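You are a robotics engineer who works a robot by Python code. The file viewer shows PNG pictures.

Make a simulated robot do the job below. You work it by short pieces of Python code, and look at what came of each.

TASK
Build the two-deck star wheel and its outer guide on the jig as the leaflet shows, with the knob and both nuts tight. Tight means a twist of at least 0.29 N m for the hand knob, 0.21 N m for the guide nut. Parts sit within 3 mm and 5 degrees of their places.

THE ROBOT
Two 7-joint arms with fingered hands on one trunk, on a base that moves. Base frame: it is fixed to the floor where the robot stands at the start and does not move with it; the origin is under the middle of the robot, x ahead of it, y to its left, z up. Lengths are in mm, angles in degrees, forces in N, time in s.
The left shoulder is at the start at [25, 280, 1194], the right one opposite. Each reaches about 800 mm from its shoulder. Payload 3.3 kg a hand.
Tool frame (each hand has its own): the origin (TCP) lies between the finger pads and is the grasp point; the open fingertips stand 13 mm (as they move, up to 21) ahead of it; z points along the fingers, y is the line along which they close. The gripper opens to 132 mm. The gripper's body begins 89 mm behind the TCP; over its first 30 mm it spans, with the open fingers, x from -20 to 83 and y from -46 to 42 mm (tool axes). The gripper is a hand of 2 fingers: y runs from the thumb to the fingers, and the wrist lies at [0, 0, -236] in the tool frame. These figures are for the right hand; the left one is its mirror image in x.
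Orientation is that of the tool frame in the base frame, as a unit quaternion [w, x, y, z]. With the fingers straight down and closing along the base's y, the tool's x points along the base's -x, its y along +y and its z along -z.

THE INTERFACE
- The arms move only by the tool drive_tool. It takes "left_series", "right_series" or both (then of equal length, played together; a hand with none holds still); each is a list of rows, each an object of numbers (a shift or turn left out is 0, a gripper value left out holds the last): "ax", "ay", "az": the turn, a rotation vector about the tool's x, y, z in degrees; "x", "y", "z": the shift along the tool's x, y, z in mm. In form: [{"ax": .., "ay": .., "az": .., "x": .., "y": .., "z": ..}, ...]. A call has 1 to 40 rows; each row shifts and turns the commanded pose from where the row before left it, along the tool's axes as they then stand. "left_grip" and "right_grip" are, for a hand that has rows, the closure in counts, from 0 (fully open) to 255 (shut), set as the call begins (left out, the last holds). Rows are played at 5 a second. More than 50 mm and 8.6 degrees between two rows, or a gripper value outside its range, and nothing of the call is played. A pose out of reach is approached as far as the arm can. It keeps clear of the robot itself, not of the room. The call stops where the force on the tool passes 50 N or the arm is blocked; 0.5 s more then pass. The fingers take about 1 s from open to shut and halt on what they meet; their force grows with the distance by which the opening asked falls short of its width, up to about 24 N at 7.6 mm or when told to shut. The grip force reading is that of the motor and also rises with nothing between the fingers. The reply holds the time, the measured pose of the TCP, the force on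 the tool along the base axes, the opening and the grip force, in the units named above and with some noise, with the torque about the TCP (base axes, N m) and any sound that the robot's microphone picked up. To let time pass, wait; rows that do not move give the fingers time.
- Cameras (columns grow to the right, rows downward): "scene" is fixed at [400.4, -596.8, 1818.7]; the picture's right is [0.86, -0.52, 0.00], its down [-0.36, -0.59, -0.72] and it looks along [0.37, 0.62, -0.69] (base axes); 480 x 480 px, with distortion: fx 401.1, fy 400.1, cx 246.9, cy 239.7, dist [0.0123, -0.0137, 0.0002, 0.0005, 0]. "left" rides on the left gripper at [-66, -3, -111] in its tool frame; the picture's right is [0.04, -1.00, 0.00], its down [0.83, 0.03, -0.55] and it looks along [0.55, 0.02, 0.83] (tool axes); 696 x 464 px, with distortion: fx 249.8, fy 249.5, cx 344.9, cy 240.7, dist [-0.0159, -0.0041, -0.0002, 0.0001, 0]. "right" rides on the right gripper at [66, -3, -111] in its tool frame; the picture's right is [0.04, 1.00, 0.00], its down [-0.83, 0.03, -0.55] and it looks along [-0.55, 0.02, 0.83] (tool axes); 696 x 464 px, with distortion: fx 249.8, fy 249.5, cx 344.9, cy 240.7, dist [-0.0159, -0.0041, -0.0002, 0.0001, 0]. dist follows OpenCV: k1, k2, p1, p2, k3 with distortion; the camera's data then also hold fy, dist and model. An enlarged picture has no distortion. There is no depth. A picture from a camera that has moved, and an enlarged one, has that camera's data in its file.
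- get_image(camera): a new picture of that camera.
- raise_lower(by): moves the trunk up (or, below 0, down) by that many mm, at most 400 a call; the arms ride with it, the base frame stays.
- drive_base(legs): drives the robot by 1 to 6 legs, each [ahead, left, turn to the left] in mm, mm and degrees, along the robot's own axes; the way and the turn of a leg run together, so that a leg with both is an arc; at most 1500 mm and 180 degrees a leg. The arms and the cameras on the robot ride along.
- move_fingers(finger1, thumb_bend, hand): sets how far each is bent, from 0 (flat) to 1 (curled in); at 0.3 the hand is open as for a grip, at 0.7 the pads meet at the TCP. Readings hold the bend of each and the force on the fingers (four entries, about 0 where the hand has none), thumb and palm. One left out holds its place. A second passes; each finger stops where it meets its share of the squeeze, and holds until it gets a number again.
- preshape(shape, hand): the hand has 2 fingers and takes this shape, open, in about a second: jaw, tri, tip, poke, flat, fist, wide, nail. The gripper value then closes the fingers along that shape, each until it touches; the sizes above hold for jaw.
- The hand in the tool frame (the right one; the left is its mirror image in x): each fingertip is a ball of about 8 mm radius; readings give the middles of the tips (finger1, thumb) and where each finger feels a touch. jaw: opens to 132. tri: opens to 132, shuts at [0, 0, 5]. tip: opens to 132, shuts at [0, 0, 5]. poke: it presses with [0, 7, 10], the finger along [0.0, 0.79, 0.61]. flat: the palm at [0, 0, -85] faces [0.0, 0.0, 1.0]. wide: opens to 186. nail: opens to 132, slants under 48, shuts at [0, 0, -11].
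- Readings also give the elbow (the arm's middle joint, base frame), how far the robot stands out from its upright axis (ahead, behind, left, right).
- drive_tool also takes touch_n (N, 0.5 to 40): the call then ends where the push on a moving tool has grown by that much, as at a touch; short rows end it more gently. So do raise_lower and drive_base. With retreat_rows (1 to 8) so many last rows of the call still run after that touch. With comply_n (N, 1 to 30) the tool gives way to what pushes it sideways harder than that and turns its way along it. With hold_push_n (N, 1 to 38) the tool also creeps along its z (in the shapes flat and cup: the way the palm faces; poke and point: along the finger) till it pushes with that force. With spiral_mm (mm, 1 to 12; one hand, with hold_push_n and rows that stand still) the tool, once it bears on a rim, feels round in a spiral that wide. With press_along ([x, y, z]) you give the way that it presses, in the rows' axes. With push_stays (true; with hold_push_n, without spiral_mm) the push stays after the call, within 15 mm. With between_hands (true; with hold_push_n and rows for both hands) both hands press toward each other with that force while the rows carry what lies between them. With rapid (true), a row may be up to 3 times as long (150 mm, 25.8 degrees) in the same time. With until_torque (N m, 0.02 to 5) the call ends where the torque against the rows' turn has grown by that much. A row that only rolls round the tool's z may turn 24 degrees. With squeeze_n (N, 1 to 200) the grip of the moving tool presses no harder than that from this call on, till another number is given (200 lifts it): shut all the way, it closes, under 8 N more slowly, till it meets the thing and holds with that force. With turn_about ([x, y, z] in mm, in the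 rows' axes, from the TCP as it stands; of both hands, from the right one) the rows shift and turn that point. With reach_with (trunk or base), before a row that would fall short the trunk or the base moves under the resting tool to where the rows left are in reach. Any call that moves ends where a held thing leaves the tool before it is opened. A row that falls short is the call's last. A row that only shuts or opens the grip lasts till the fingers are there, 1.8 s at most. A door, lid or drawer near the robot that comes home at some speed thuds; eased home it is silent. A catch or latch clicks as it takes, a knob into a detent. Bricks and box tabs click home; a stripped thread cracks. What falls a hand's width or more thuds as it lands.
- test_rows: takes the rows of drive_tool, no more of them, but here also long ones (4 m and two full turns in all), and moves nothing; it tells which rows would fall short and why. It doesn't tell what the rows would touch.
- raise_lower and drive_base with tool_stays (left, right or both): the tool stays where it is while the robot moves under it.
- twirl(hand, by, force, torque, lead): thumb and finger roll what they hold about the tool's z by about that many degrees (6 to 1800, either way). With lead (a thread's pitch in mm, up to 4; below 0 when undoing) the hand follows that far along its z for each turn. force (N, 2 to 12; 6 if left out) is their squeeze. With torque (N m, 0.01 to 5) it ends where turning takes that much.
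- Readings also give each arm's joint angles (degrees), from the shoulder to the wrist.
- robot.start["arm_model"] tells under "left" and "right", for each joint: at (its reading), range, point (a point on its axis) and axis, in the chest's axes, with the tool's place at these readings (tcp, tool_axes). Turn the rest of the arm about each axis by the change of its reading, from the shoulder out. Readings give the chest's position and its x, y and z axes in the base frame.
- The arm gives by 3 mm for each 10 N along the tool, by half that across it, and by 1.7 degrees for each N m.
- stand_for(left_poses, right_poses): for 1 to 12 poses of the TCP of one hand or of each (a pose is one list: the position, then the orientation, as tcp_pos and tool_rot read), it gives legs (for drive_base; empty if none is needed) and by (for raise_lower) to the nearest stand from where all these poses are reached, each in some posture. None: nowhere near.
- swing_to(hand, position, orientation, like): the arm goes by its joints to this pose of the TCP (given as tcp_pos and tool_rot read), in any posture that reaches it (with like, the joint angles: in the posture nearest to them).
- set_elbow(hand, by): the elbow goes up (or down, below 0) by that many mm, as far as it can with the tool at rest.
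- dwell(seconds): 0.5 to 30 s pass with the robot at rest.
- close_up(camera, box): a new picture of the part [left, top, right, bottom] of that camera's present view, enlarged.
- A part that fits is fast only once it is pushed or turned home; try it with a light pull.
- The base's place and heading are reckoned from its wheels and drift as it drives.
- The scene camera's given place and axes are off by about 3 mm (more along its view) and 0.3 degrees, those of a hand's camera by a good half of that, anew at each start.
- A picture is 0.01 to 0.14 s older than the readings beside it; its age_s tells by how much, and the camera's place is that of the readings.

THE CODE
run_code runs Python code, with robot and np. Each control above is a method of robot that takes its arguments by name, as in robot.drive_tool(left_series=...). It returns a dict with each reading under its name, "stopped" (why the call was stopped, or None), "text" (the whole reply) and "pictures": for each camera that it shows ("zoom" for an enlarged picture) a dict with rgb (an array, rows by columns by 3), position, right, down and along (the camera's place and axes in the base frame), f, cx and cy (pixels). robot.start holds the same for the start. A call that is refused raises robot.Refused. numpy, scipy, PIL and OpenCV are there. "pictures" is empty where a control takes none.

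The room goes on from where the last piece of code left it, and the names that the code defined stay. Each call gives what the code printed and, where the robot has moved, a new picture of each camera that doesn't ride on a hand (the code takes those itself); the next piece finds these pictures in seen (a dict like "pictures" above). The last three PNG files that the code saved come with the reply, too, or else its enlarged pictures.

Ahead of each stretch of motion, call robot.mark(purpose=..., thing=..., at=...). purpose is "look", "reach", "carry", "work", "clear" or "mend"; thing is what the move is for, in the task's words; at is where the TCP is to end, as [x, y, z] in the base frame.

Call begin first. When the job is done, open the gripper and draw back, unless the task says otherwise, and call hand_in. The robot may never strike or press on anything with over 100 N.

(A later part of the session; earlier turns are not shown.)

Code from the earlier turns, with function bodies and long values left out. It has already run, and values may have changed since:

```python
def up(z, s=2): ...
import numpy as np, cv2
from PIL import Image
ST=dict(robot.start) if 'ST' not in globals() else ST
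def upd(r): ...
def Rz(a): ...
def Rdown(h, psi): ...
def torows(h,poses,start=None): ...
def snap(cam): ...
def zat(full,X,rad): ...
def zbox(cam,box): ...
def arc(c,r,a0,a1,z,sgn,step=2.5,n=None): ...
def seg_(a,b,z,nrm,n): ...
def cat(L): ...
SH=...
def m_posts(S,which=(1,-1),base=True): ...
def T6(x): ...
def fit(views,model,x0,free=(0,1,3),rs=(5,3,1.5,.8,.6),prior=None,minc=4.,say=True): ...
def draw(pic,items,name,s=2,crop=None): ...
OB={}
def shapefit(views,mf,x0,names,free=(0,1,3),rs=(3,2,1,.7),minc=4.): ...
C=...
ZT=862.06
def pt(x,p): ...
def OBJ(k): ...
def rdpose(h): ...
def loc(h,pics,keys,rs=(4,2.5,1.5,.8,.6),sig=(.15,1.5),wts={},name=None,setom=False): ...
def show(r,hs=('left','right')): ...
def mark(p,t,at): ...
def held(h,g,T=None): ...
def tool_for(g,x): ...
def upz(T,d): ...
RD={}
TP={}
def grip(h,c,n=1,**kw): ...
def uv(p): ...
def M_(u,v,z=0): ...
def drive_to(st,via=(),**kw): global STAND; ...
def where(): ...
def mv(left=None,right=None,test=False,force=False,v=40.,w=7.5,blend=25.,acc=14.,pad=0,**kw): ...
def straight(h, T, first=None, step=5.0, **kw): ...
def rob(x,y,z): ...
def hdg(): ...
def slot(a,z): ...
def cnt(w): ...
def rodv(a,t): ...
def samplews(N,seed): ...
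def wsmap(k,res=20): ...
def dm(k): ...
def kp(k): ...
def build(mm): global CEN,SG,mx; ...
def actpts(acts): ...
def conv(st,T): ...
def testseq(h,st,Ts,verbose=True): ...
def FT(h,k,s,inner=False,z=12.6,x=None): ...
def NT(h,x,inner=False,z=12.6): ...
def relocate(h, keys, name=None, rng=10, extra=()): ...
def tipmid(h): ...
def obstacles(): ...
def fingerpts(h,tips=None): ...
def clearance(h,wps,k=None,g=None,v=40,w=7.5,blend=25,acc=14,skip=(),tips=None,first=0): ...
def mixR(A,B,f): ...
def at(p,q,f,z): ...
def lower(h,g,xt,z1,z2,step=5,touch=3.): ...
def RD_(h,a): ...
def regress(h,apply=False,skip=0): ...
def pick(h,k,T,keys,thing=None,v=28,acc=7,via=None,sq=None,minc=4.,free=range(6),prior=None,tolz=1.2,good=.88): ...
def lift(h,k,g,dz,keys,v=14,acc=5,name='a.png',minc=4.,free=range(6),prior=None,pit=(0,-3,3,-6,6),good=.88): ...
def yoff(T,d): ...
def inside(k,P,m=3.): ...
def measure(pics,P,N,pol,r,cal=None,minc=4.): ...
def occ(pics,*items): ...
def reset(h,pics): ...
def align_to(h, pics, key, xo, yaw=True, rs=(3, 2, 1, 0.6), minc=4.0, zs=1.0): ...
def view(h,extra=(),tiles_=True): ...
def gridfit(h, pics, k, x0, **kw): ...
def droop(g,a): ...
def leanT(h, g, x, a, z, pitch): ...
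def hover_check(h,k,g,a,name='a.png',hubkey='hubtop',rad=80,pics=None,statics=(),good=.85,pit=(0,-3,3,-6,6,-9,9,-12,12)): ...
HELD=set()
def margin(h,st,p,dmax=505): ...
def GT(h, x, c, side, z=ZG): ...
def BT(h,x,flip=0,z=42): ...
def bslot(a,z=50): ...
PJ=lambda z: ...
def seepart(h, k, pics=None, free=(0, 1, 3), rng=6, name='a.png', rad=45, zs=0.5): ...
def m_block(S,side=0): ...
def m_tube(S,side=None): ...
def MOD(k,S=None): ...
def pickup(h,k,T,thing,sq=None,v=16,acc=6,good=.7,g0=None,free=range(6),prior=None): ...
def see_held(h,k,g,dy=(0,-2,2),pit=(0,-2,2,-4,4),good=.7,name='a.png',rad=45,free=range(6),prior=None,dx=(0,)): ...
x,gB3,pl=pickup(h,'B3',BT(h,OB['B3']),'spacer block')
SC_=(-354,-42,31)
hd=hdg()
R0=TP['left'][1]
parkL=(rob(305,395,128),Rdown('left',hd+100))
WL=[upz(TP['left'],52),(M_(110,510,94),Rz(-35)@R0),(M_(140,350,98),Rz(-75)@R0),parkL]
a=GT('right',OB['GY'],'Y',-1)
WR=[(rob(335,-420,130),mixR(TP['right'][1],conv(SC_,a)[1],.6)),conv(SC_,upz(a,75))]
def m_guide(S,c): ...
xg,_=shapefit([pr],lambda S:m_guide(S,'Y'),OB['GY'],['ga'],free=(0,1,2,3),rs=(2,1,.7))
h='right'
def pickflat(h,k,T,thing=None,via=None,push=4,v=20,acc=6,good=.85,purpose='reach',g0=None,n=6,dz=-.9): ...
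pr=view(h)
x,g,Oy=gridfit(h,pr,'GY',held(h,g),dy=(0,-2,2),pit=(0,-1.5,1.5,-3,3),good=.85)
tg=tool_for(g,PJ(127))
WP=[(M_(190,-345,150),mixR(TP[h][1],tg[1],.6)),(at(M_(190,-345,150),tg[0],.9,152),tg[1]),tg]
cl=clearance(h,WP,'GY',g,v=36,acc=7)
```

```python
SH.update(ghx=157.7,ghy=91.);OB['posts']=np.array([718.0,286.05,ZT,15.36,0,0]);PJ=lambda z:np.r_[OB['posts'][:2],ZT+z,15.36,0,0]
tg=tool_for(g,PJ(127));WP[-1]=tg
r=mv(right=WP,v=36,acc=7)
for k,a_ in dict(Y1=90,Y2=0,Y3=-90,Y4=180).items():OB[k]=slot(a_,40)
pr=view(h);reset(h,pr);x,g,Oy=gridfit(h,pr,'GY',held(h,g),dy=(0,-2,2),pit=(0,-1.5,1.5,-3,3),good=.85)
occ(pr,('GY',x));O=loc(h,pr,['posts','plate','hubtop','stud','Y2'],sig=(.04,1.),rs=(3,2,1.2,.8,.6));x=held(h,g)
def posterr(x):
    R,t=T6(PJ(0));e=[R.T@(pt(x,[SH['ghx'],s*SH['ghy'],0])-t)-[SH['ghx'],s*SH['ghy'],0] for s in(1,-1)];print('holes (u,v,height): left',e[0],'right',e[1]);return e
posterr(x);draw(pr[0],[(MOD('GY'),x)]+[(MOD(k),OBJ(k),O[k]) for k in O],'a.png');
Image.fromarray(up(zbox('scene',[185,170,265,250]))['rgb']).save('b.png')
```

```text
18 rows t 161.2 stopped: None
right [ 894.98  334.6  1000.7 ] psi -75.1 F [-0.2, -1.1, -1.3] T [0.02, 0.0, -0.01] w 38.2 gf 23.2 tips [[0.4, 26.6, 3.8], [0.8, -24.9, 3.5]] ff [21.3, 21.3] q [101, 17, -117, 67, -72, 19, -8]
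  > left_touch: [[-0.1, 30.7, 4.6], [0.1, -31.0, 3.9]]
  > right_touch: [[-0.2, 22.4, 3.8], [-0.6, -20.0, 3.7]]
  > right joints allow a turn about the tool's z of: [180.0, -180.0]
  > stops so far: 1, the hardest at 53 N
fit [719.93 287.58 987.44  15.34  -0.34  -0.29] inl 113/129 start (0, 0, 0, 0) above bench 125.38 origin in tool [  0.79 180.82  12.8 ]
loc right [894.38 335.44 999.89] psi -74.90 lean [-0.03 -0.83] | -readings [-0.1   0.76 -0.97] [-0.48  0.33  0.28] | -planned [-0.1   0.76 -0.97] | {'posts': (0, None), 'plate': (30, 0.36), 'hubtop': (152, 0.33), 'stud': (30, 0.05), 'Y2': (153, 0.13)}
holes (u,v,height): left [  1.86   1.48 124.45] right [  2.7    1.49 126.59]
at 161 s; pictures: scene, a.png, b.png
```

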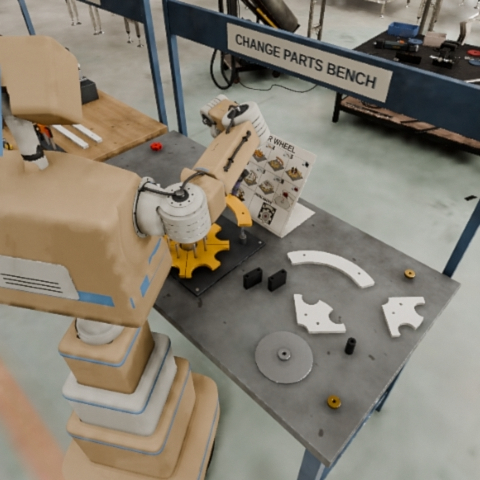

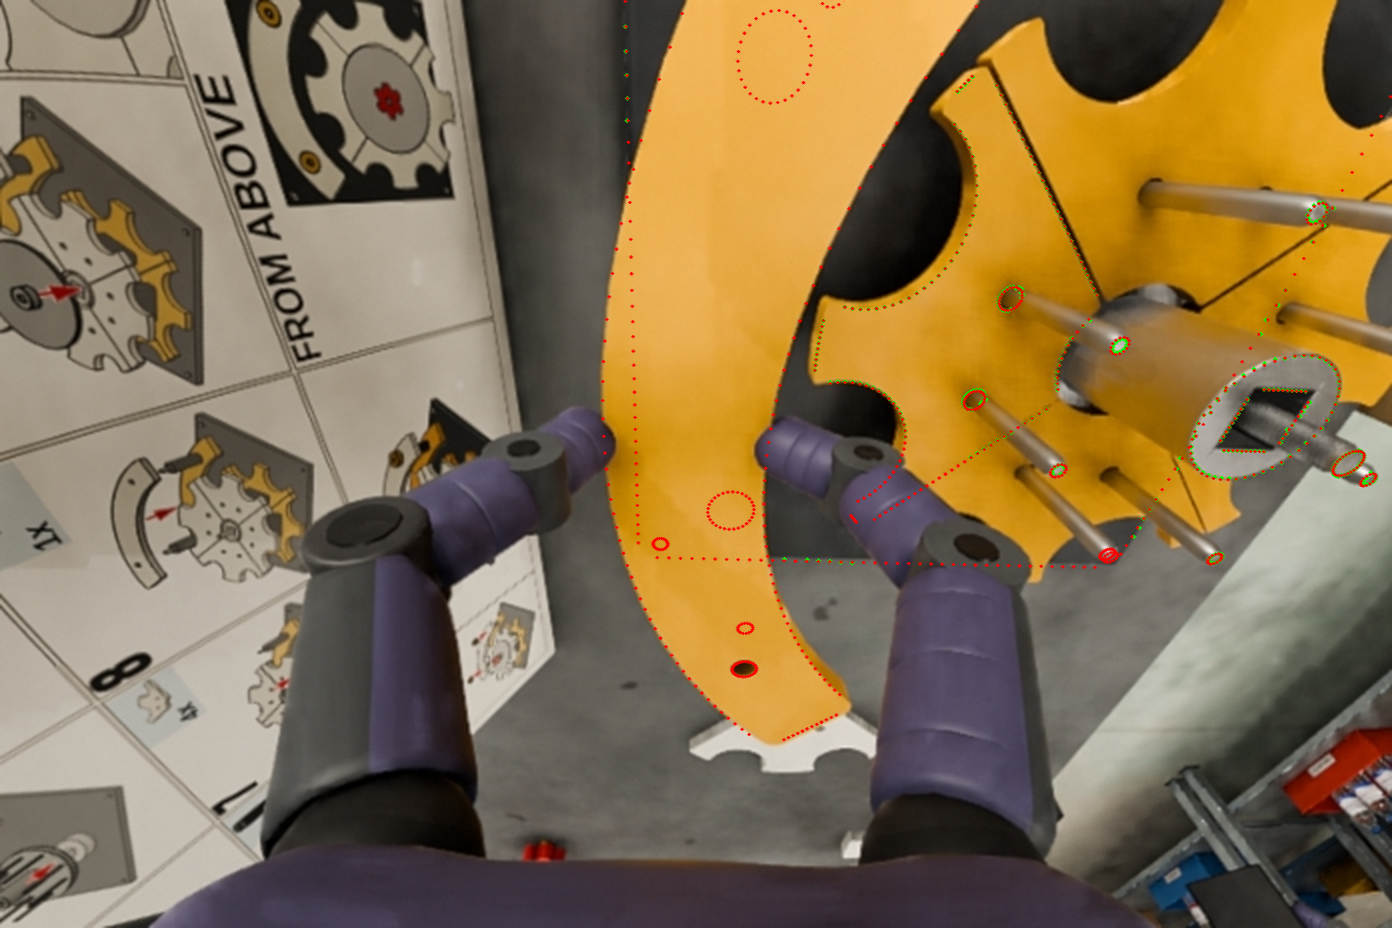

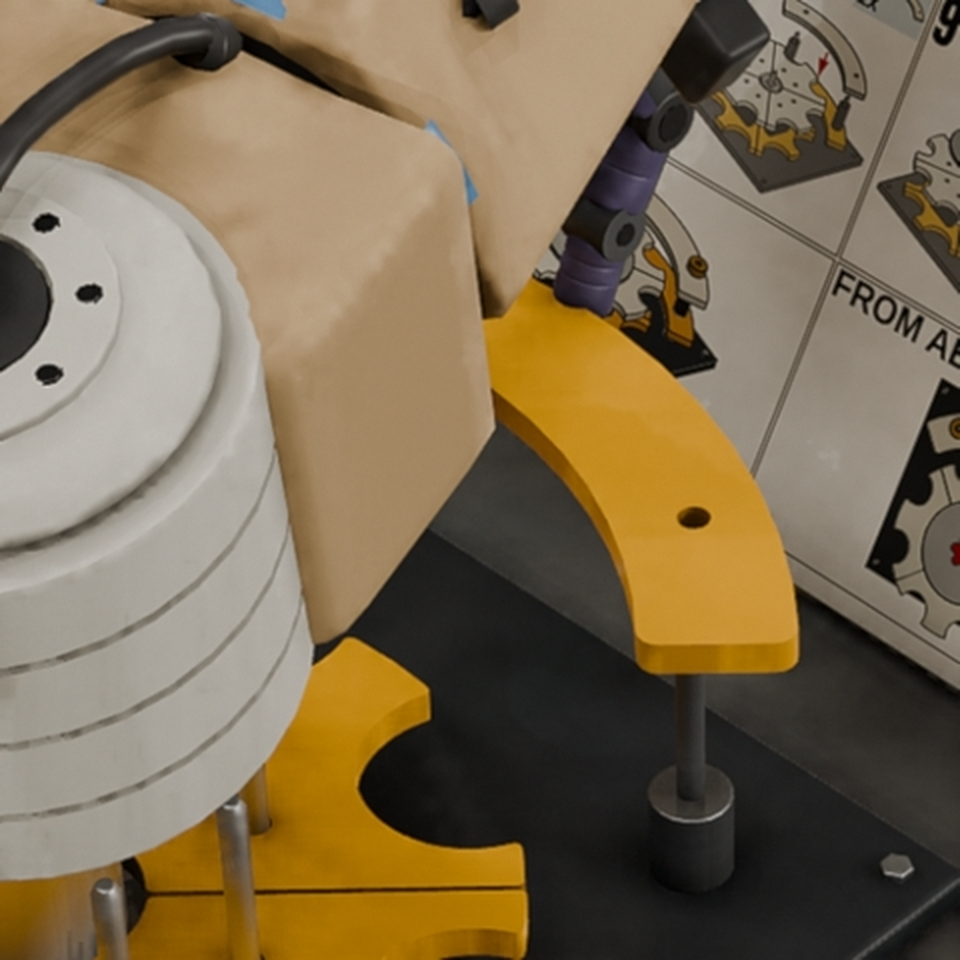

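```python
reset(h,pr);x=held(h,g);occ(pr,('GY',x));print('readings');posterr(x)
OB['hub'][3],_=align_to(h,pr,'hubtop',OB['hub']);x=held(h,g);posterr(x)
xs,_=fit(pr,MOD('stud'),OB['jig'],free=(0,1),rs=(2,1,.6));print('stud',xs[:2]-OB['jig'][:2])
xs,_=fit(pr,MOD('Y2'),OB['Y2'],free=(0,1,2,3),rs=(2,1,.6));print('Y2',xs-OB['Y2'])
def scenepics(X_,rad=60):
    f=snap('scene');f['c']=C['s0'];L=[]
    for q in X_:
        z=zat(f,q,rad);z['c']=C['s0'];L.append(z)
    return L
sp=scenepics([pt(x,[160,-80,0]),pt(PJ(0),[158,-91,50])],90)
xs,Os=fit(sp,m_posts(SH,(-1,)),PJ(0),free=(0,1),rs=(2,1,.6));print('post by scene',xs-PJ(0))
M=MOD('GY');k_=(M[0][:,1]<-15);Mr=(M[0][k_],M[1][k_],M[2][k_])
xg,Og=fit(sp,Mr,x,free=(0,1,3),rs=(3,2,1,.6));posterr(xg)
draw(sp[0],[(Mr,xg,Og[0]),(m_posts(SH,(-1,)),xs,Os[0])],'a.png');
```

```text
readings
holes (u,v,height): left [  2.3    0.92 125.85] right [  2.24   0.92 126.79]
fit [717.67 286.54 891.27  15.58   0.     0.  ] n 149/200 inl 73 med 0.254
  shift [ 0.63 -0.44  0.79]
holes (u,v,height): left [  2.79   0.33 126.64] right [  2.73   0.33 127.57]
fit [718.03 285.98 862.06  15.35   0.     0.  ] n 30/30 inl 26 med 0.058
stud [-0.06 -0.26]
fit [718.85 286.59 901.92  15.15   0.     0.  ] n 153/196 inl 136 med 0.062
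Y2 [ 0.55  0.49 -0.14 -0.32  0.    0.  ]
fit [718.06 286.21 862.06  15.36   0.     0.  ] n 29/46 inl 25 med 0.085
post by scene [0.06 0.16 0.   0.   0.   0.  ]
fit [720.37 287.31 988.23  15.31  -0.34  -0.29] n 83/95 inl 82 med 0.061
holes (u,v,height): left [  2.7    0.44 126.64] right [  2.53   0.44 127.57]
at 161 s; pictures: a.png
```

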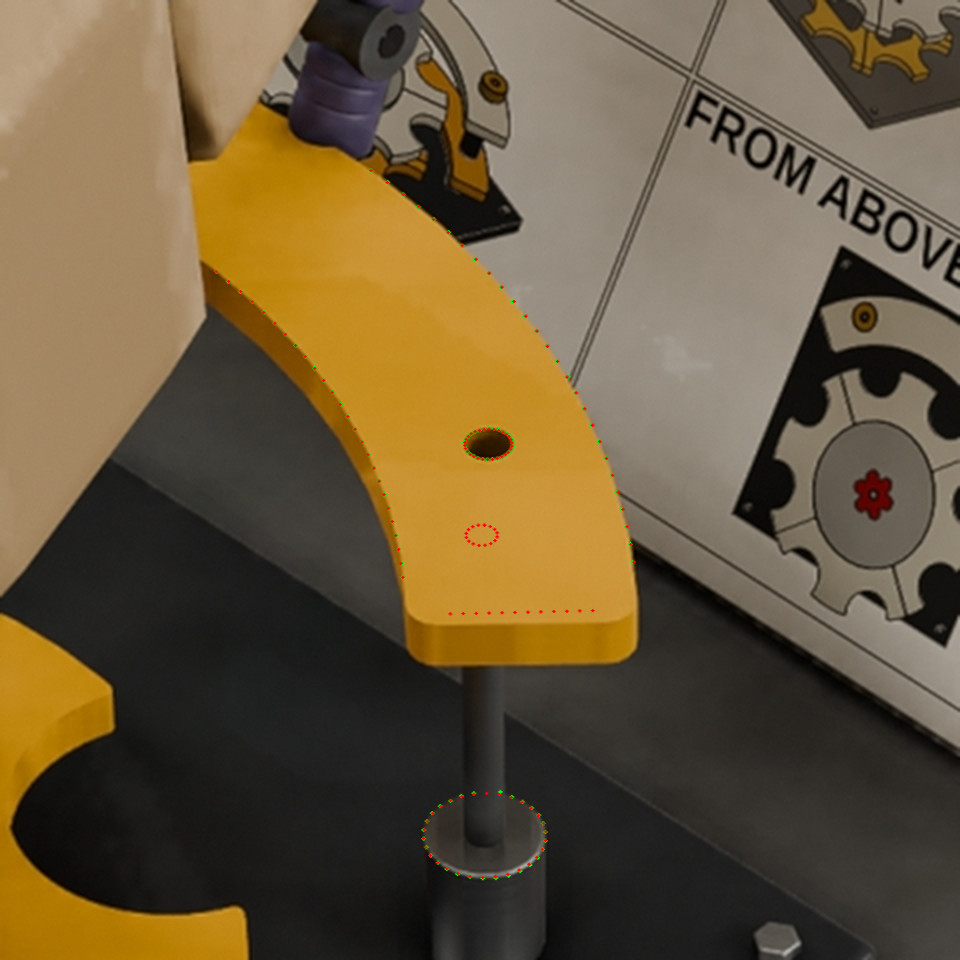

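```python
SH['ga']=46.
r=mv(right=[tool_for(g,PJ(121))],v=4,acc=3,quiet=True)
def guide_check(k,g,name='a.png',hubkey='hubtop',statics=()):
    pics=view(h);reset(h,pics);x,g,Oy=gridfit(h,pics,k,held(h,g),dy=(0,-2,2),pit=(0,-1.5,1.5,-3,3),good=.85)
    occ(pics,(k,x),*[(s,OB[s]) for s in statics]);OB['hub'][3],_=align_to(h,pics,hubkey,OB['hub']);x=held(h,g);posterr(x)
    sp=scenepics([pt(x,[160,-80,0])],90);M=MOD(k);k_=(M[0][:,1]<-15);Mr=(M[0][k_],M[1][k_],M[2][k_])
    xg,Og=fit(sp,Mr,x,free=(0,1,3),rs=(3,2,1,.6),say=False);print('scene:',end=' ');posterr(xg);draw(sp[0],[(Mr,xg,Og[0])],name,s=1.3);return x,g,pics,xg
x,g,pr,xg=guide_check('GY',g)
```

```text
fit [717.32 284.89 981.59  15.43  -0.17  -0.11] inl 123/140 start (0, 0, 0, 0) above bench 119.53 origin in tool [  0.73 180.77  13.58]
fit [717.63 285.58 891.63  15.62   0.     0.  ] n 147/200 inl 80 med 0.234
  shift [0.67 0.52 0.43]
holes (u,v,height): left [ -0.28  -0.43 120.27] right [ -0.07  -0.43 120.61]
scene: holes (u,v,height): left [ -0.43  -0.14 120.27] right [ -0.37  -0.14 120.61]
at 162 s; pictures: scene, a.png
```

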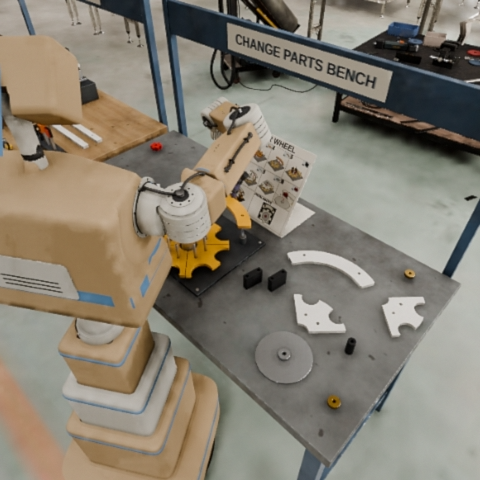

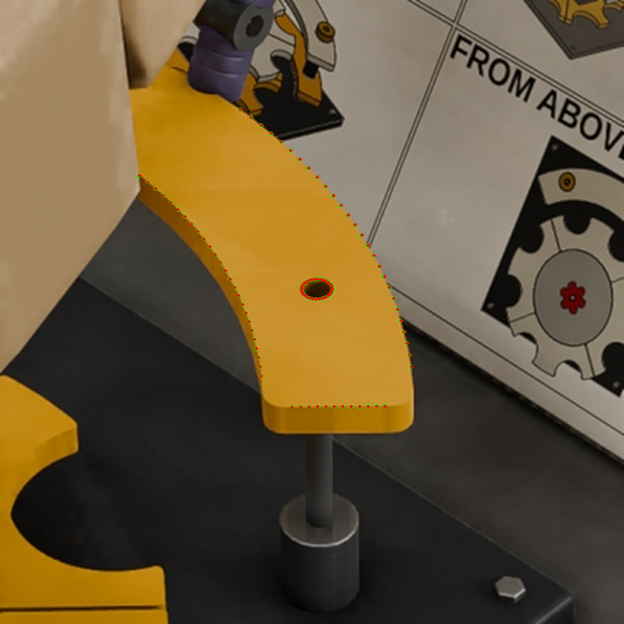

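```python
r=lower(h,g,PJ(0),117.5,38.8,touch=4.)
x,g,pr,xg=guide_check('GY',g)
```

```text
t 164.0 stopped: stopped in row 6 (right hand): the force on the tool changed by as much as was asked; the commanded pose now lies on the row's line, as far along as the tool got
right [891.06 332.85 978.6 ] psi -75.2 F [0.0, 0.8, -1.2] T [0.02, 0.01, -0.01] w 37.9 gf 24.3 tips [[0.5, 26.0, 3.5], [0.8, -24.9, 3.5]] ff [22.4, 22.5] q [99, 18, -117, 67, -70, 17, -7]
  > left_touch: [[-0.8, 31.1, 5.6], [0.0, -31.0, 3.9]]
  > right_touch: [[-0.5, 22.6, 3.2], [-0.1, -20.2, 4.6]]
  > right joints allow a turn about the tool's z of: [190.0, -180.0]
  > stops so far: 1, the hardest at 53 N
  > stopped in row 6 (right hand): the force on the tool changed by as much as was asked; the commanded pose now lies on the row's line, as far along as the tool got
part bottom by readings 103.5
fit [716.59 285.54 967.93  15.53   0.38   0.56] inl 125/140 start (0, 0, 0, 0) above bench 105.87 origin in tool [  0.6  180.66  11.65]
fit [718.41 285.74 892.67  15.56   0.     0.  ] n 123/200 inl 74 med 0.157
  shift [-0.11  0.36 -0.61]
holes (u,v,height): left [ -1.77   0.71 105.11] right [ -1.25   0.72 103.33]
scene: holes (u,v,height): left [  0.92   0.87 105.11] right [  1.12   0.88 103.33]
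at 164 s; pictures: scene, a.png
```

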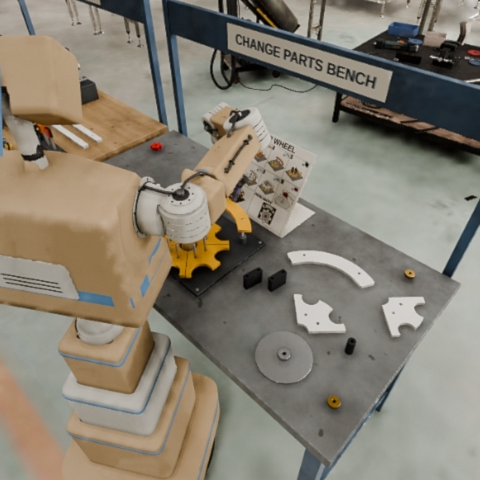

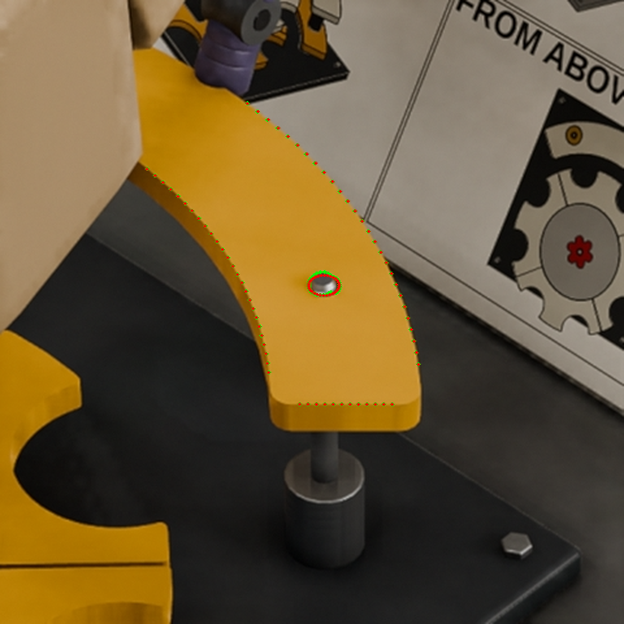

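```python
r=straight(h,upz(TP[h],-65.5),step=5,touch_n=6)
x,g,pr,xg=guide_check('GY',g)
```

```text
t 167.1 stopped: None
right [891.47 333.74 913.4 ] psi -75.2 F [-0.1, -1.4, 0.3] T [0.0, -0.01, 0.0] w 37.9 gf 24.0 tips [[0.5, 26.0, 3.5], [0.8, -24.9, 3.5]] ff [22.4, 22.5] q [90, 15, -120, 60, -64, 14, -10]
  > left_touch: [[0.0, 30.7, 5.0], [-0.7, -31.3, 3.1]]
  > right_touch: [[-0.3, 22.1, 4.3], [0.3, -21.0, 3.8]]
  > right joints allow a turn about the tool's z of: [200.0, -180.0]
  > stops so far: 1, the hardest at 53 N
fit [715.66 286.54 903.14  15.38   0.59   0.06] inl 125/134 start (0, 0, 0, 0) above bench 41.08 origin in tool [  0.91 180.73  10.96]
fit [706.2  290.15 888.86  13.91   0.     0.  ] n 29/200 inl 22 med 0.165
  shift [12.1  -4.05  3.2 ]
holes (u,v,height): left [ 8.43 -5.97 42.76] right [ 8.49 -5.97 42.57]
scene: holes (u,v,height): left [11.89 -5.26 42.76] right [ 5.28 -5.14 42.57]
at 167 s; pictures: scene, a.png
```

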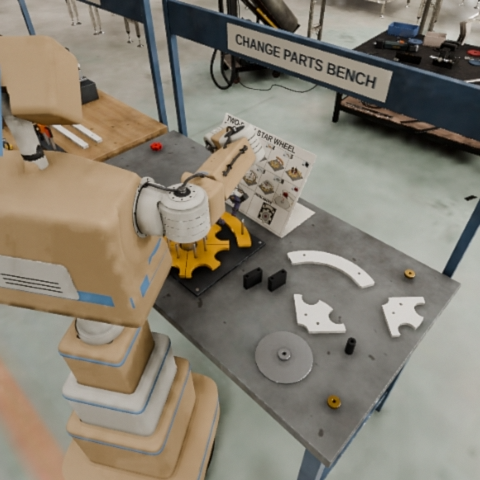

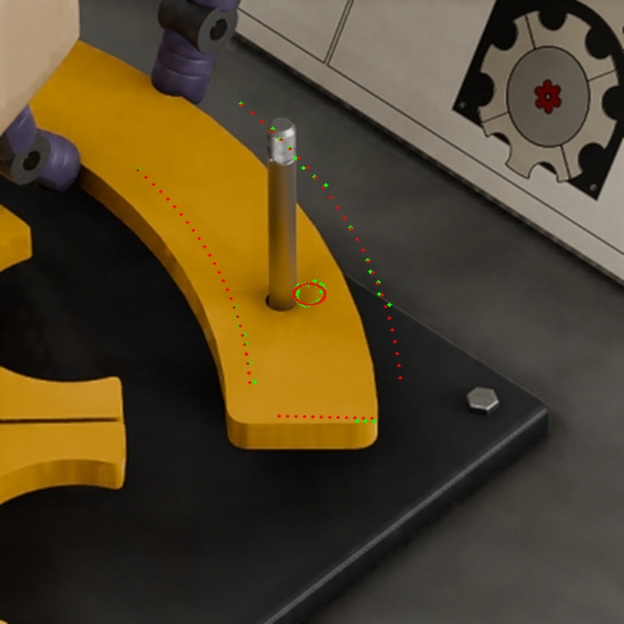

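```python
reset(h,pr);OB['hub'][3]=15.58;OB['GY']=PJ(40);HELD.discard('GY')
mark('clear','yellow guide',TP[h][0]+[0,0,90])
r=grip(h,cnt(54))
c=BT(h,OB['B2'])
WP=[upz(TP[h],95),(M_(140,-130,148),mixR(TP[h][1],c[1],.5)),upz(c,48)]
cl=clearance(h,WP,first=5,tips=[[0,48,5],[0,-48,5]]);assert cl>5
mark('reach','spacer block',c[0])
r=mv(right=[upz(TP[h],30)],v=20,acc=14,quiet=True) if False else None
r=mv(right=WP,v=42,blend=30)
sp=scenepics([pt(PJ(40),[170,-60,0]),pt(PJ(40),[170,60,0])],90);xg,Og=fit(sp,MOD('GY'),PJ(40),free=(0,1,2,3,5),rs=(3,2,1,.6));posterr(xg)
pr=seepart(h,'B2')
```

```text
t 168.2 stopped: None
right [892.87 333.63 911.6 ] psi -75.2 F [-0.3, 0.5, 0.0] T [-0.01, -0.03, -0.01] w 54.7 gf 0.0 tips [[-0.1, 34.9, 4.6], [0.4, -34.9, 4.1]] ff [0.1, 0.0] q [90, 15, -120, 60, -64, 14, -10]
  > left_mean force: [-0.19, -0.13, -0.6]
  > left_touch: [[-0.2, 31.1, 5.1], [-0.4, -31.1, 4.5]]
  > right_mean force: [0.62, -0.34, 0.45]
  > right joints allow a turn about the tool's z of: [200.0, -180.0]
  > stops so far: 1, the hardest at 53 N
clearance {'fingers': (0.4, 'Y2', 5)}
Traceback (most recent call last):
  File "code95", line 7, in <module>
    cl=clearance(h,WP,first=5,tips=[[0,48,5],[0,-48,5]]);assert cl>5
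                                                                ^^^^
AssertionError
at 168 s; pictures: scene
```

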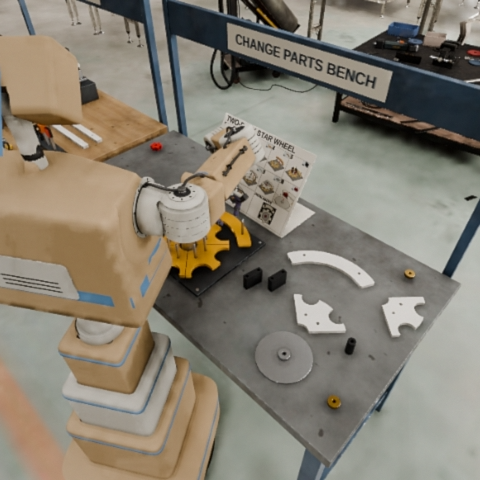

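```python
cl=clearance(h,WP,first=5);assert cl>5
mark('reach','spacer block',c[0])
r=mv(right=WP,v=42,blend=30)
sp=scenepics([pt(PJ(40),[170,-60,0]),pt(PJ(40),[170,60,0])],90);xg,Og=fit(sp,MOD('GY'),PJ(40),free=(0,1,2,3,5),rs=(3,2,1,.6));posterr(xg)
pr=seepart(h,'B2')
```

```text
clearance {'fingers': (4.5, 'GY', 5)}
Traceback (most recent call last):
  File "code96", line 2, in <module>
    cl=clearance(h,WP,first=5);assert cl>5
                                      ^^^^
AssertionError
at 168 s; pictures: none, as the robot has not moved
```

```python
cl=clearance(h,WP,first=9);assert cl>5
mark('reach','spacer block',c[0])
r=mv(right=WP,v=42,blend=30)
sp=scenepics([pt(PJ(40),[170,-60,0]),pt(PJ(40),[170,60,0])],90);xg,Og=fit(sp,MOD('GY'),PJ(40),free=(0,1,2,3,5),rs=(3,2,1,.6));posterr(xg)
pr=seepart(h,'B2')
```

```text
clearance {'fingers': (22.7, 'GY', 9)}
13 rows t 171.7 stopped: None
right [891.52  32.52 951.4 ] psi -83.8 F [0.3, -0.6, -0.2] T [-0.02, -0.01, -0.01] w 53.5 gf 0.1 tips [[-0.1, 34.9, 4.6], [0.4, -34.9, 4.1]] ff [0.0, 0.0] q [106, 79, -124, 121, -73, -7, -8]
  > left_touch: [[-0.3, 30.7, 4.7], [-0.3, -31.1, 4.6]]
  > right joints allow a turn about the tool's z of: [180.0, -160.0]
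  > stops so far: 1, the hardest at 53 N
fit [719.03 289.25 899.98  15.64   0.     0.63] n 127/204 inl 77 med 0.184
holes (u,v,height): left [ 1.4   3.57 38.92] right [ 2.28  3.59 36.92]
B2 [891.09  31.36 862.64 -83.96   0.     0.  ] inl 92/116 moved [ 0.07  0.03  0.58 -0.02  0.    0.  ]
at 172 s; pictures: scene, a.png
```

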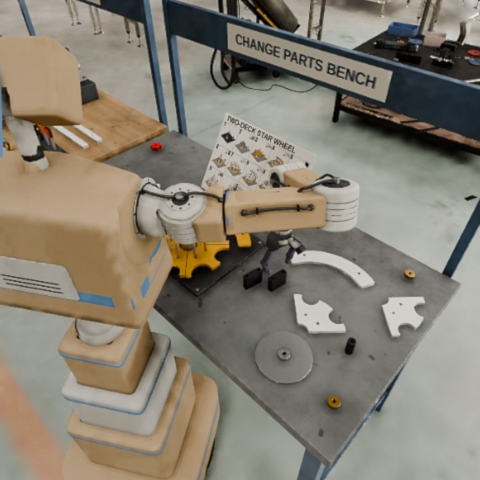

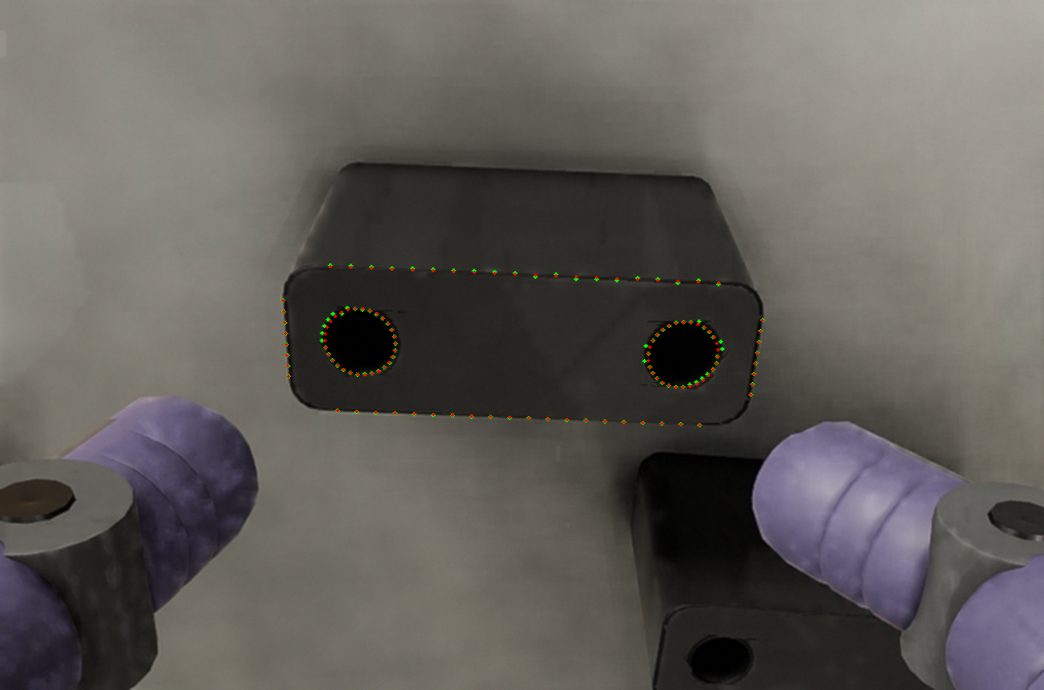

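```python
x,g,pr=pickup(h,'B2',BT(h,OB['B2']),'spacer block',g0=cnt(80),v=12,acc=4)
def bsl(a,z,flip):
    s=bslot(a,z);s[3]+=180*flip;return s
def blkerr(x,a):
    R,t=T6(slot(a,0));e=[]
    for z in(0,50):
        q=sorted([R.T@(pt(x,[0,s*SH['hy'],z])-t) for s in(1,-1)],key=lambda p:-p[1]);e+=[q[0]-[SH['hx'],SH['hy'],0],q[1]-[SH['hx'],-SH['hy'],0]]
    print('holes bottom',e[0],e[1],'top',e[2],e[3]);return np.array(e)
tg=tool_for(g,bsl(0,116,1));R0=TP[h][1]
WP=[upz(TP[h],70),(M_(85,-215,175),mixR(R0,tg[1],.35)),(at(M_(85,-215,175),tg[0],.9,178),tg[1]),tg]
cl=clearance(h,WP,'B2',g,v=42,w=8,first=6);assert cl>5
mark('carry','spacer block',tool_for(g,bsl(0,50,1))[0])
r=mv(right=WP,v=42,w=8,acc=10)
def block_check(h,k,g,a,statics=(),good=.7):
    x,g,pics=see_held(h,k,g,name=None,good=good)
    occ(pics,(k,x),*[(s,OB[s]) for s in statics]);OB['hub'][3],Oh_=align_to(h,pics,'hubtop',OB['hub']);x=held(h,g);blkerr(x,a)
    draw(pics[0],[(MOD(k),x),(MOD('hubtop'),OB['hub'],Oh_)],'a.png',s=2,crop=60);return x,g,pics
x,g,pr=block_check(h,'B2',g,0)
```

```text
t 175.1 stopped: None
right [890.9   30.63 902.1 ] psi -84.3 F [0.2, 0.3, -0.3] T [-0.03, 0.01, -0.01] w 55.3 gf 23.7 tips [[0.3, 36.2, 5.2], [-0.1, -35.9, 3.9]] ff [23.5, 23.5] q [97, 76, -126, 116, -62, -11, -12]
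  > left_mean force: [0.04, 0.03, -0.91]
  > left_touch: [[0.1, 30.7, 5.5], [-0.6, -30.8, 3.7]]
  > right_mean force: [0.0, 0.07, 0.13]
  > right_touch: [[0.2, 33.4, 4.7], [-0.4, -29.2, 3.9]]
  > right joints allow a turn about the tool's z of: [180.0, -160.0]
  > stops so far: 1, the hardest at 53 N
fit [890.89  30.72 861.81 -83.85  -0.2   -0.15] inl 108/129 start (np.float64(0.15000000000000213), 0, 0, 0) above bench -0.25 origin in tool [-0.67 -0.49 40.95]
clearance {'fingers': (32.1, 'B1', 6), 'part': (8.0, 'pin', 59)}
17 rows t 179.0 stopped: None
right [ 774.61  302.98 1020.2 ] psi -164.7 F [0.0, -0.2, -0.9] T [-0.01, 0.0, 0.05] w 55.2 gf 24.1 tips [[0.3, 36.2, 5.2], [0.3, -35.2, 3.2]] ff [23.6, 23.6] q [108, 20, -112, 104, -71, 12, 114]
  > left_touch: [[0.3, 30.6, 5.1], [-0.2, -31.7, 4.4]]
  > right_touch: [[-0.4, 32.0, 4.6], [-0.1, -30.5, 3.8]]
  > right joints allow a turn about the tool's z of: [60.0, -290.0]
  > stops so far: 1, the hardest at 53 N
fit [ 775.15  303.18  979.74 -164.13   -0.26   -0.04] inl 108/127 start (0, 0, 0, 0) above bench 117.68 origin in tool [-1.05 -0.56 41.23]
fit [717.24 284.38 891.49  15.33   0.     0.  ] n 142/200 inl 85 med 0.172
  shift [1.06 1.72 0.57]
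holes bottom [  2.36   2.81 118.27] [  2.76   2.81 118.24] top [  2.58   2.78 168.27] [  2.98   2.78 168.24]
at 179 s; pictures: scene, a.png
```

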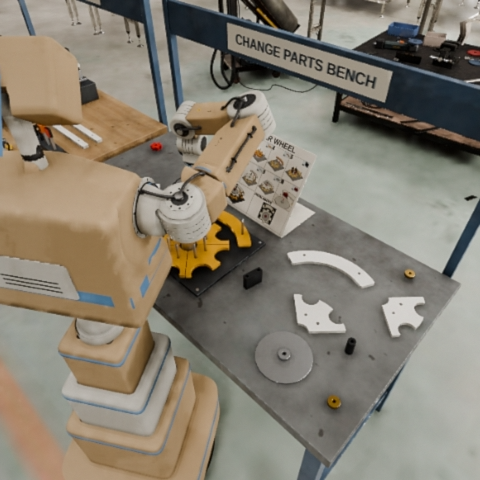

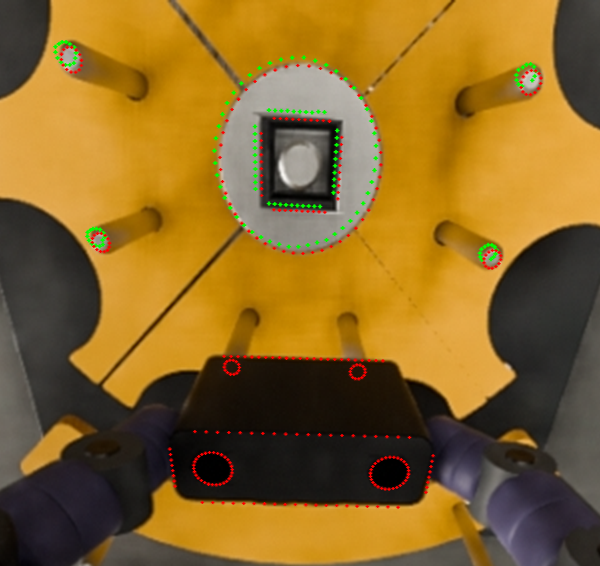

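```python
def lower2(h,g,xt,z1,z2,step=5,touch=5.):
    # two rows to line up, then straight down
    a=np.array(xt,float);a[2]=ZT+z1;b=a.copy();b[2]=ZT+z2;A=tool_for(g,a);B_=tool_for(g,b);p0,R0=TP[h]
    poses=[(A[0]*[1,1,0]+[0,0,(A[0][2]+2*p0[2])/3],A[1]),A];n=int(np.ceil((z1-z2)/step));poses+=[upz(A,-(z1-z2)*i/n) for i in range(1,n+1)]
    r=upd(robot.drive_tool(**{h+'_series':torows(h,poses,start=TP[h])},touch_n=touch));TP[h]=rdpose(h);show(r,(h,));zb=held(h,g)[2]-ZT;print('part bottom by readings %.1f'%zb);return r,zb
r,zb=lower2(h,g,bsl(0,0,1),112,48.5)
x,g,pr=block_check(h,'B2',g,0,good=.6)
```

```text
t 182.8 stopped: stopped in row 15 (right hand): the force on the tool changed by as much as was asked; the commanded pose now lies on the row's line, as far along as the tool got
right [771.97 299.51 951.5 ] psi -165.3 F [0.4, -0.2, 0.9] T [0.07, 0.01, 0.01] w 55.2 gf 24.0 tips [[0.3, 36.2, 5.2], [0.3, -35.2, 3.2]] ff [23.9, 23.8] q [99, 19, -117, 101, -65, 3, 114]
  > left_touch: [[-0.7, 31.4, 5.5], [0.3, -31.6, 4.3]]
  > right_touch: [[-0.1, 31.5, 4.8], [-0.2, -30.4, 4.7]]
  > right joints allow a turn about the tool's z of: [60.0, -290.0]
  > stops so far: 1, the hardest at 53 N
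  > stopped in row 15 (right hand): the force on the tool changed by as much as was asked; the commanded pose now lies on the row's line, as far along as the tool got
part bottom by readings 48.2
fit [ 773.32  299.36  910.78 -164.73   -0.31    0.32] inl 87/118 start (0, 0, 0, 0) above bench 48.72 origin in tool [-1.1  -0.1  41.61]
fit [717.56 283.37 891.88  15.38   0.     0.  ] n 174/200 inl 113 med 0.172
  shift [0.74 2.73 0.18]
holes bottom [-0.23  0.63 48.78] [-0.31  0.63 49.02] top [ 0.04  0.91 98.78] [-0.04  0.91 99.02]
at 183 s; pictures: scene, a.png
```

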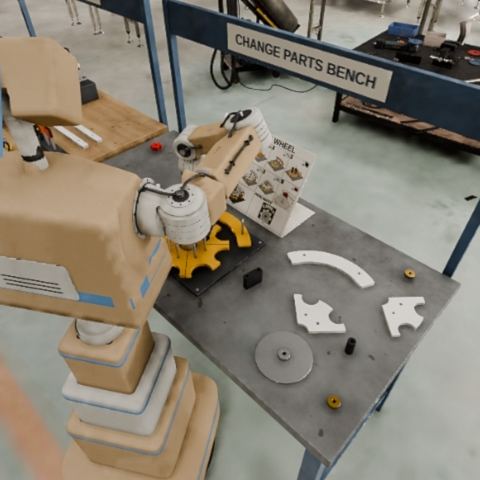

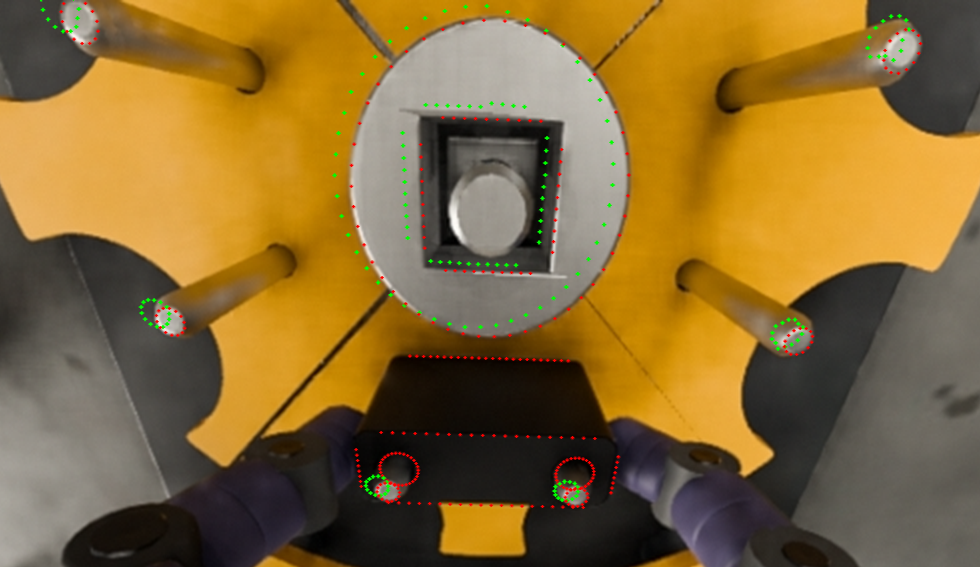

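```python
import inspect
print(OB)
print(HELD)
print(TP)
print(where())
```

```text
{'Y1': array([718.3 , 286.1 , 902.06, 105.47,   0.  ,   0.  ]), 'Y2': array([718.3 , 286.1 , 902.06,  15.47,   0.  ,   0.  ]), 'Y3': array([718.3 , 286.1 , 902.06, -74.53,   0.  ,   0.  ]), 'Y4': array([718.3 , 286.1 , 902.06, 195.47,   0.  ,   0.  ]), 'W1': array([ 846.1 , -141.44,  862.06,   15.05,    0.  ,    0.  ]), 'W2': array([1119.81, -168.78,  862.06,  -74.64,    0.  ,    0.  ]), 'W3': array([724.47, 583.83, 862.06, 108.  ,   0.  ,   0.  ]), 'W4': array([427.12, 812.91, 862.06,  15.96,   0.  ,   0.  ]), 'GY': array([718.  , 286.05, 902.06,  15.36,   0.  ,   0.  ]), 'GW': array([953.05, -76.18, 862.06,  32.95,   0.  ,   0.  ]), 'hub': array([718.3 , 286.1 , 892.06,  15.38,   0.  ,   0.  ]), 'jig': array([718.09, 286.24, 862.06,  15.35,   0.  ,   0.  ]), 'disc': array([ 770.31, -178.95,  862.06,   -0.67,    0.  ,    0.  ]), 'B1': array([832.36,  76.23, 862.06, -86.09,   0.  ,   0.  ]), 'B2': array([891.09,  31.36, 862.06, -83.96,   0.  ,   0.  ]), 'B3': array([ 620.34,  908.49,  862.06, -167.51,    0.  ,    0.  ]), 'B4': array([483.98, 652.96, 862.06, -76.49,   0.  ,   0.  ]), 'T1': array([548.54, 608.34, 862.06,   0.  ,   0.  ,   0.  ]), 'T2': array([ 927.54, -254.5 ,  862.06,    0.  ,    0.  ,    0.  ]), 'N1': array([ 799.52, -343.38,  862.06,    0.  ,    0.  ,    0.  ]), 'N2': array([1265.74, -151.63,  862.06,    0.  ,    0.  ,    0.  ]), 'posts': array([718.  , 286.05, 862.06,  15.36,   0.  ,   0.  ]), 'plate': array([717.87, 286.17, 862.06,  15.32,   0.  ,   0.  ]), 'knob': array([873.06, 953.05, 862.06,   0.  ,   0.  ,   0.  ])}
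{'B2', 'B3'}
{'left': (array([299.41, 637.25, 987.6 ]), array([[ 0.84, -0.54, -0.  ],
       [-0.54, -0.84,  0.  ],
       [-0.  ,  0.  , -1.  ]])), 'right': (array([772.62, 302.02, 952.56]), array([[-0.97, -0.26,  0.01],
       [-0.26,  0.97, -0.  ],
       [-0.01, -0.  , -1.  ]]))}
[-358.38  -48.99   31.69]
at 183 s; pictures: none, as the robot has not moved
```

```python
h='right'
TP['left']=rdpose('left')
OB['B2']=bsl(0,50,1);HELD.discard('B2')
T=BT(h,OB['B1']);print(T[0],uv(T[0]))
U=upz(TP[h],55);H_=upz(T,62)
wp=[U,(at(U[0],H_[0],.55,140),mixR(U[1],H_[1],.6)),H_]
print(mv(right=wp,test=True))
clearance(h,wp,first=8,tips=None)
```

```text
[832.36  76.23 904.06] [  54.6  -232.76]
15 rows; every row is in reach
True
clearance {'fingers': (7.2, 'pin', 8)}
at 183 s; pictures: scene
```

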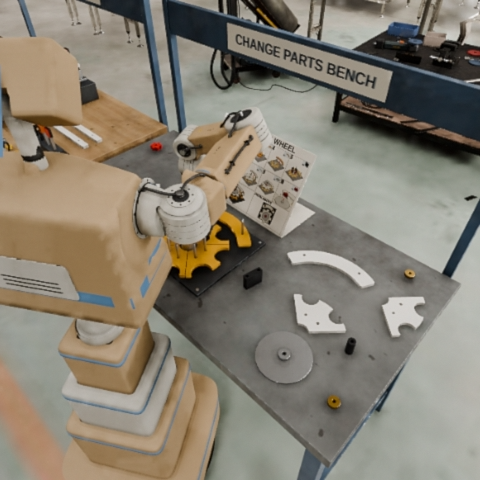

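```python
mark('clear','spacer block',U[0])
grip(h,cnt(78))
HELD.add('B2');print(clearance(h,wp,first=12));HELD.discard('B2')
mark('reach','spacer block',T[0])
mv(right=wp,v=36,acc=12,quiet=True)
pics=seepart(h,'B1')
```

```text
t 184.6 stopped: None
right [773.87 299.09 952.  ] psi -165.3 F [0.1, -0.3, 0.1] T [0.02, -0.02, 0.0] w 78.2 gf 0.0 tips [[0.1, 47.9, 5.2], [0.1, -48.3, 3.7]] ff [0.0, 0.1] q [99, 19, -117, 101, -65, 3, 114]
  > left_mean force: [-0.11, 0.18, -0.77]
  > left_touch: [[0.5, 31.4, 5.4], [-0.7, -31.2, 3.7]]
  > right_mean force: [0.32, 0.16, 0.51]
  > right joints allow a turn about the tool's z of: [60.0, -290.0]
  > stops so far: 1, the hardest at 53 N
clearance {'fingers': (20.2, 'pin', 31)}
20.2
B1 [832.58  75.71 862.6  -85.95   0.     0.  ] inl 97/116 moved [ 0.22 -0.53  0.54  0.14  0.    0.  ]
at 188 s; pictures: scene, a.png
```

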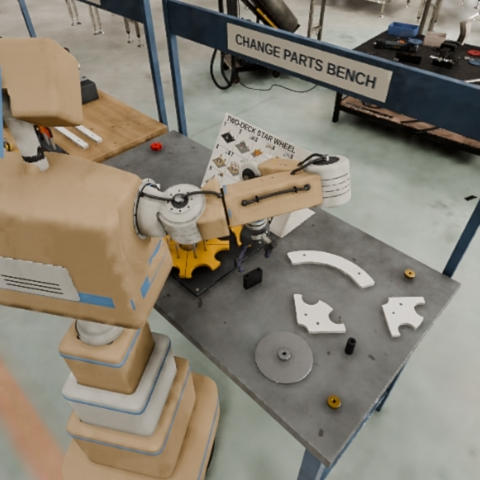

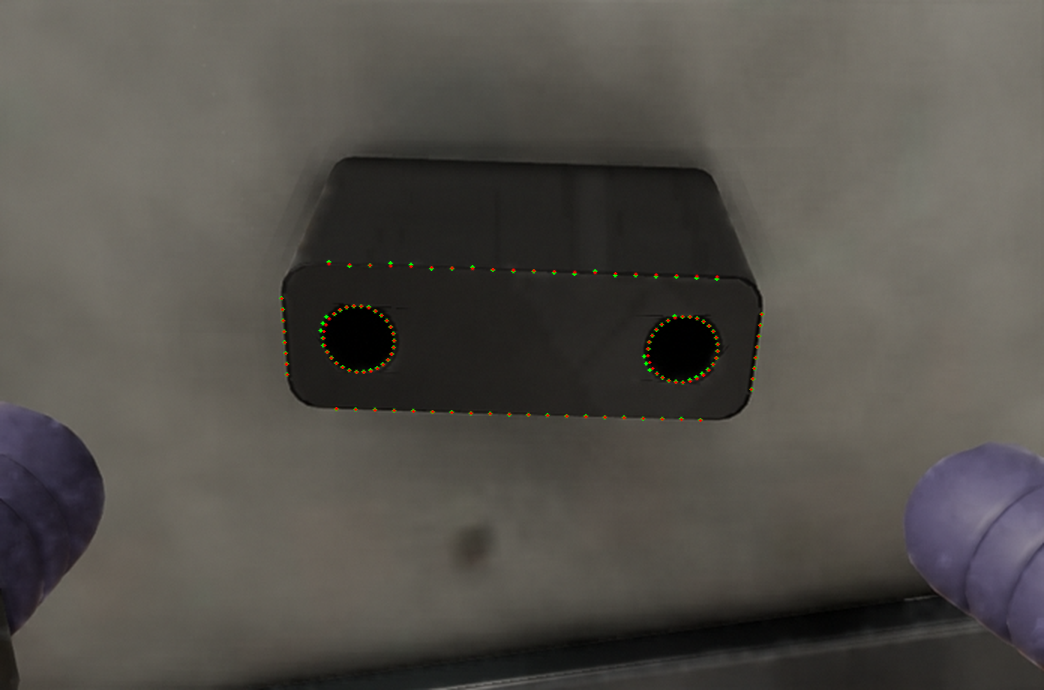

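```python
T=BT(h,OB['B1'])
x,gB1,pics=pickup(h,'B1',T,'spacer block')
g=gB1
Th=tool_for(g,bsl(-90,117,0))
p0=TP[h]
wp=[upz(p0,60),(at(p0[0],Th[0],.3,172),mixR(p0[1],Th[1],.4)),upz(Th,8),Th]
clearance(h,wp,'B1',g,first=6);print(mv(right=wp,test=True))
```

```text
t 192.2 stopped: None
right [832.93  77.4  903.7 ] psi -85.9 F [-0.3, -0.3, 1.1] T [-0.03, 0.05, -0.02] w 55.2 gf 23.8 tips [[0.3, 37.5, 4.6], [0.5, -35.8, 4.2]] ff [22.5, 22.6] q [92, 65, -122, 126, -64, -17, 10]
  > left_mean force: [-0.04, 0.13, -0.51]
  > left_touch: [[0.0, 30.8, 6.1], [0.1, -31.5, 4.2]]
  > right_mean force: [-0.09, -0.03, 0.27]
  > right_touch: [[0.1, 31.4, 4.9], [0.3, -29.8, 3.6]]
  > right joints allow a turn about the tool's z of: [160.0, -180.0]
  > stops so far: 1, the hardest at 53 N
fit [832.1   76.18 862.16 -85.74   0.08  -0.04] inl 111/127 start (np.float64(0.8500000000000014), 0, 0, 0) above bench 0.10 origin in tool [ 0.13  0.18 41.23]
clearance {'fingers': (38.5, 'pin', 59), 'part': (9.0, 'pin', 59)}
10 rows; every row is in reach
True
at 192 s; pictures: scene, a.png
```

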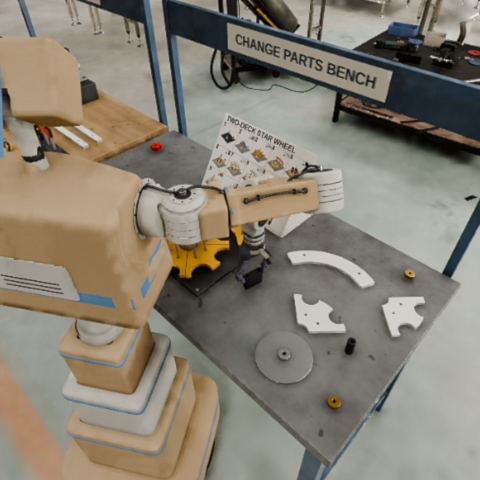

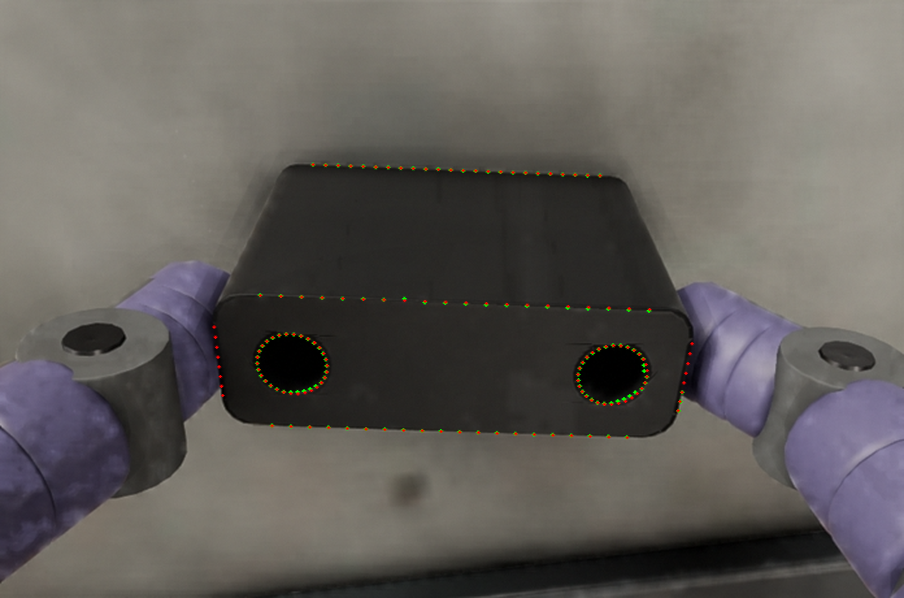

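```python
mark('carry','spacer block',tool_for(g,bsl(-90,50,0))[0])
mv(right=wp,v=32,acc=10,quiet=True)
x,gB1,pics=block_check(h,'B1',g,-90,statics=('B2',))
```

```text
fit [732.13 230.8  978.97 -74.51  -0.1   -0.25] inl 99/132 start (0, 0, 0, 0) above bench 116.91 origin in tool [-0.32 -0.04 41.81]
fit [717.4  284.54 891.95  15.44   0.     0.  ] n 103/200 inl 66 med 0.141
  shift [0.9  1.56 0.11]
holes bottom [ -2.56  -0.12 116.92] [ -2.53  -0.12 117.11] top [ -2.66   0.1  166.92] [ -2.62   0.11 167.11]
at 196 s; pictures: scene, a.png
```

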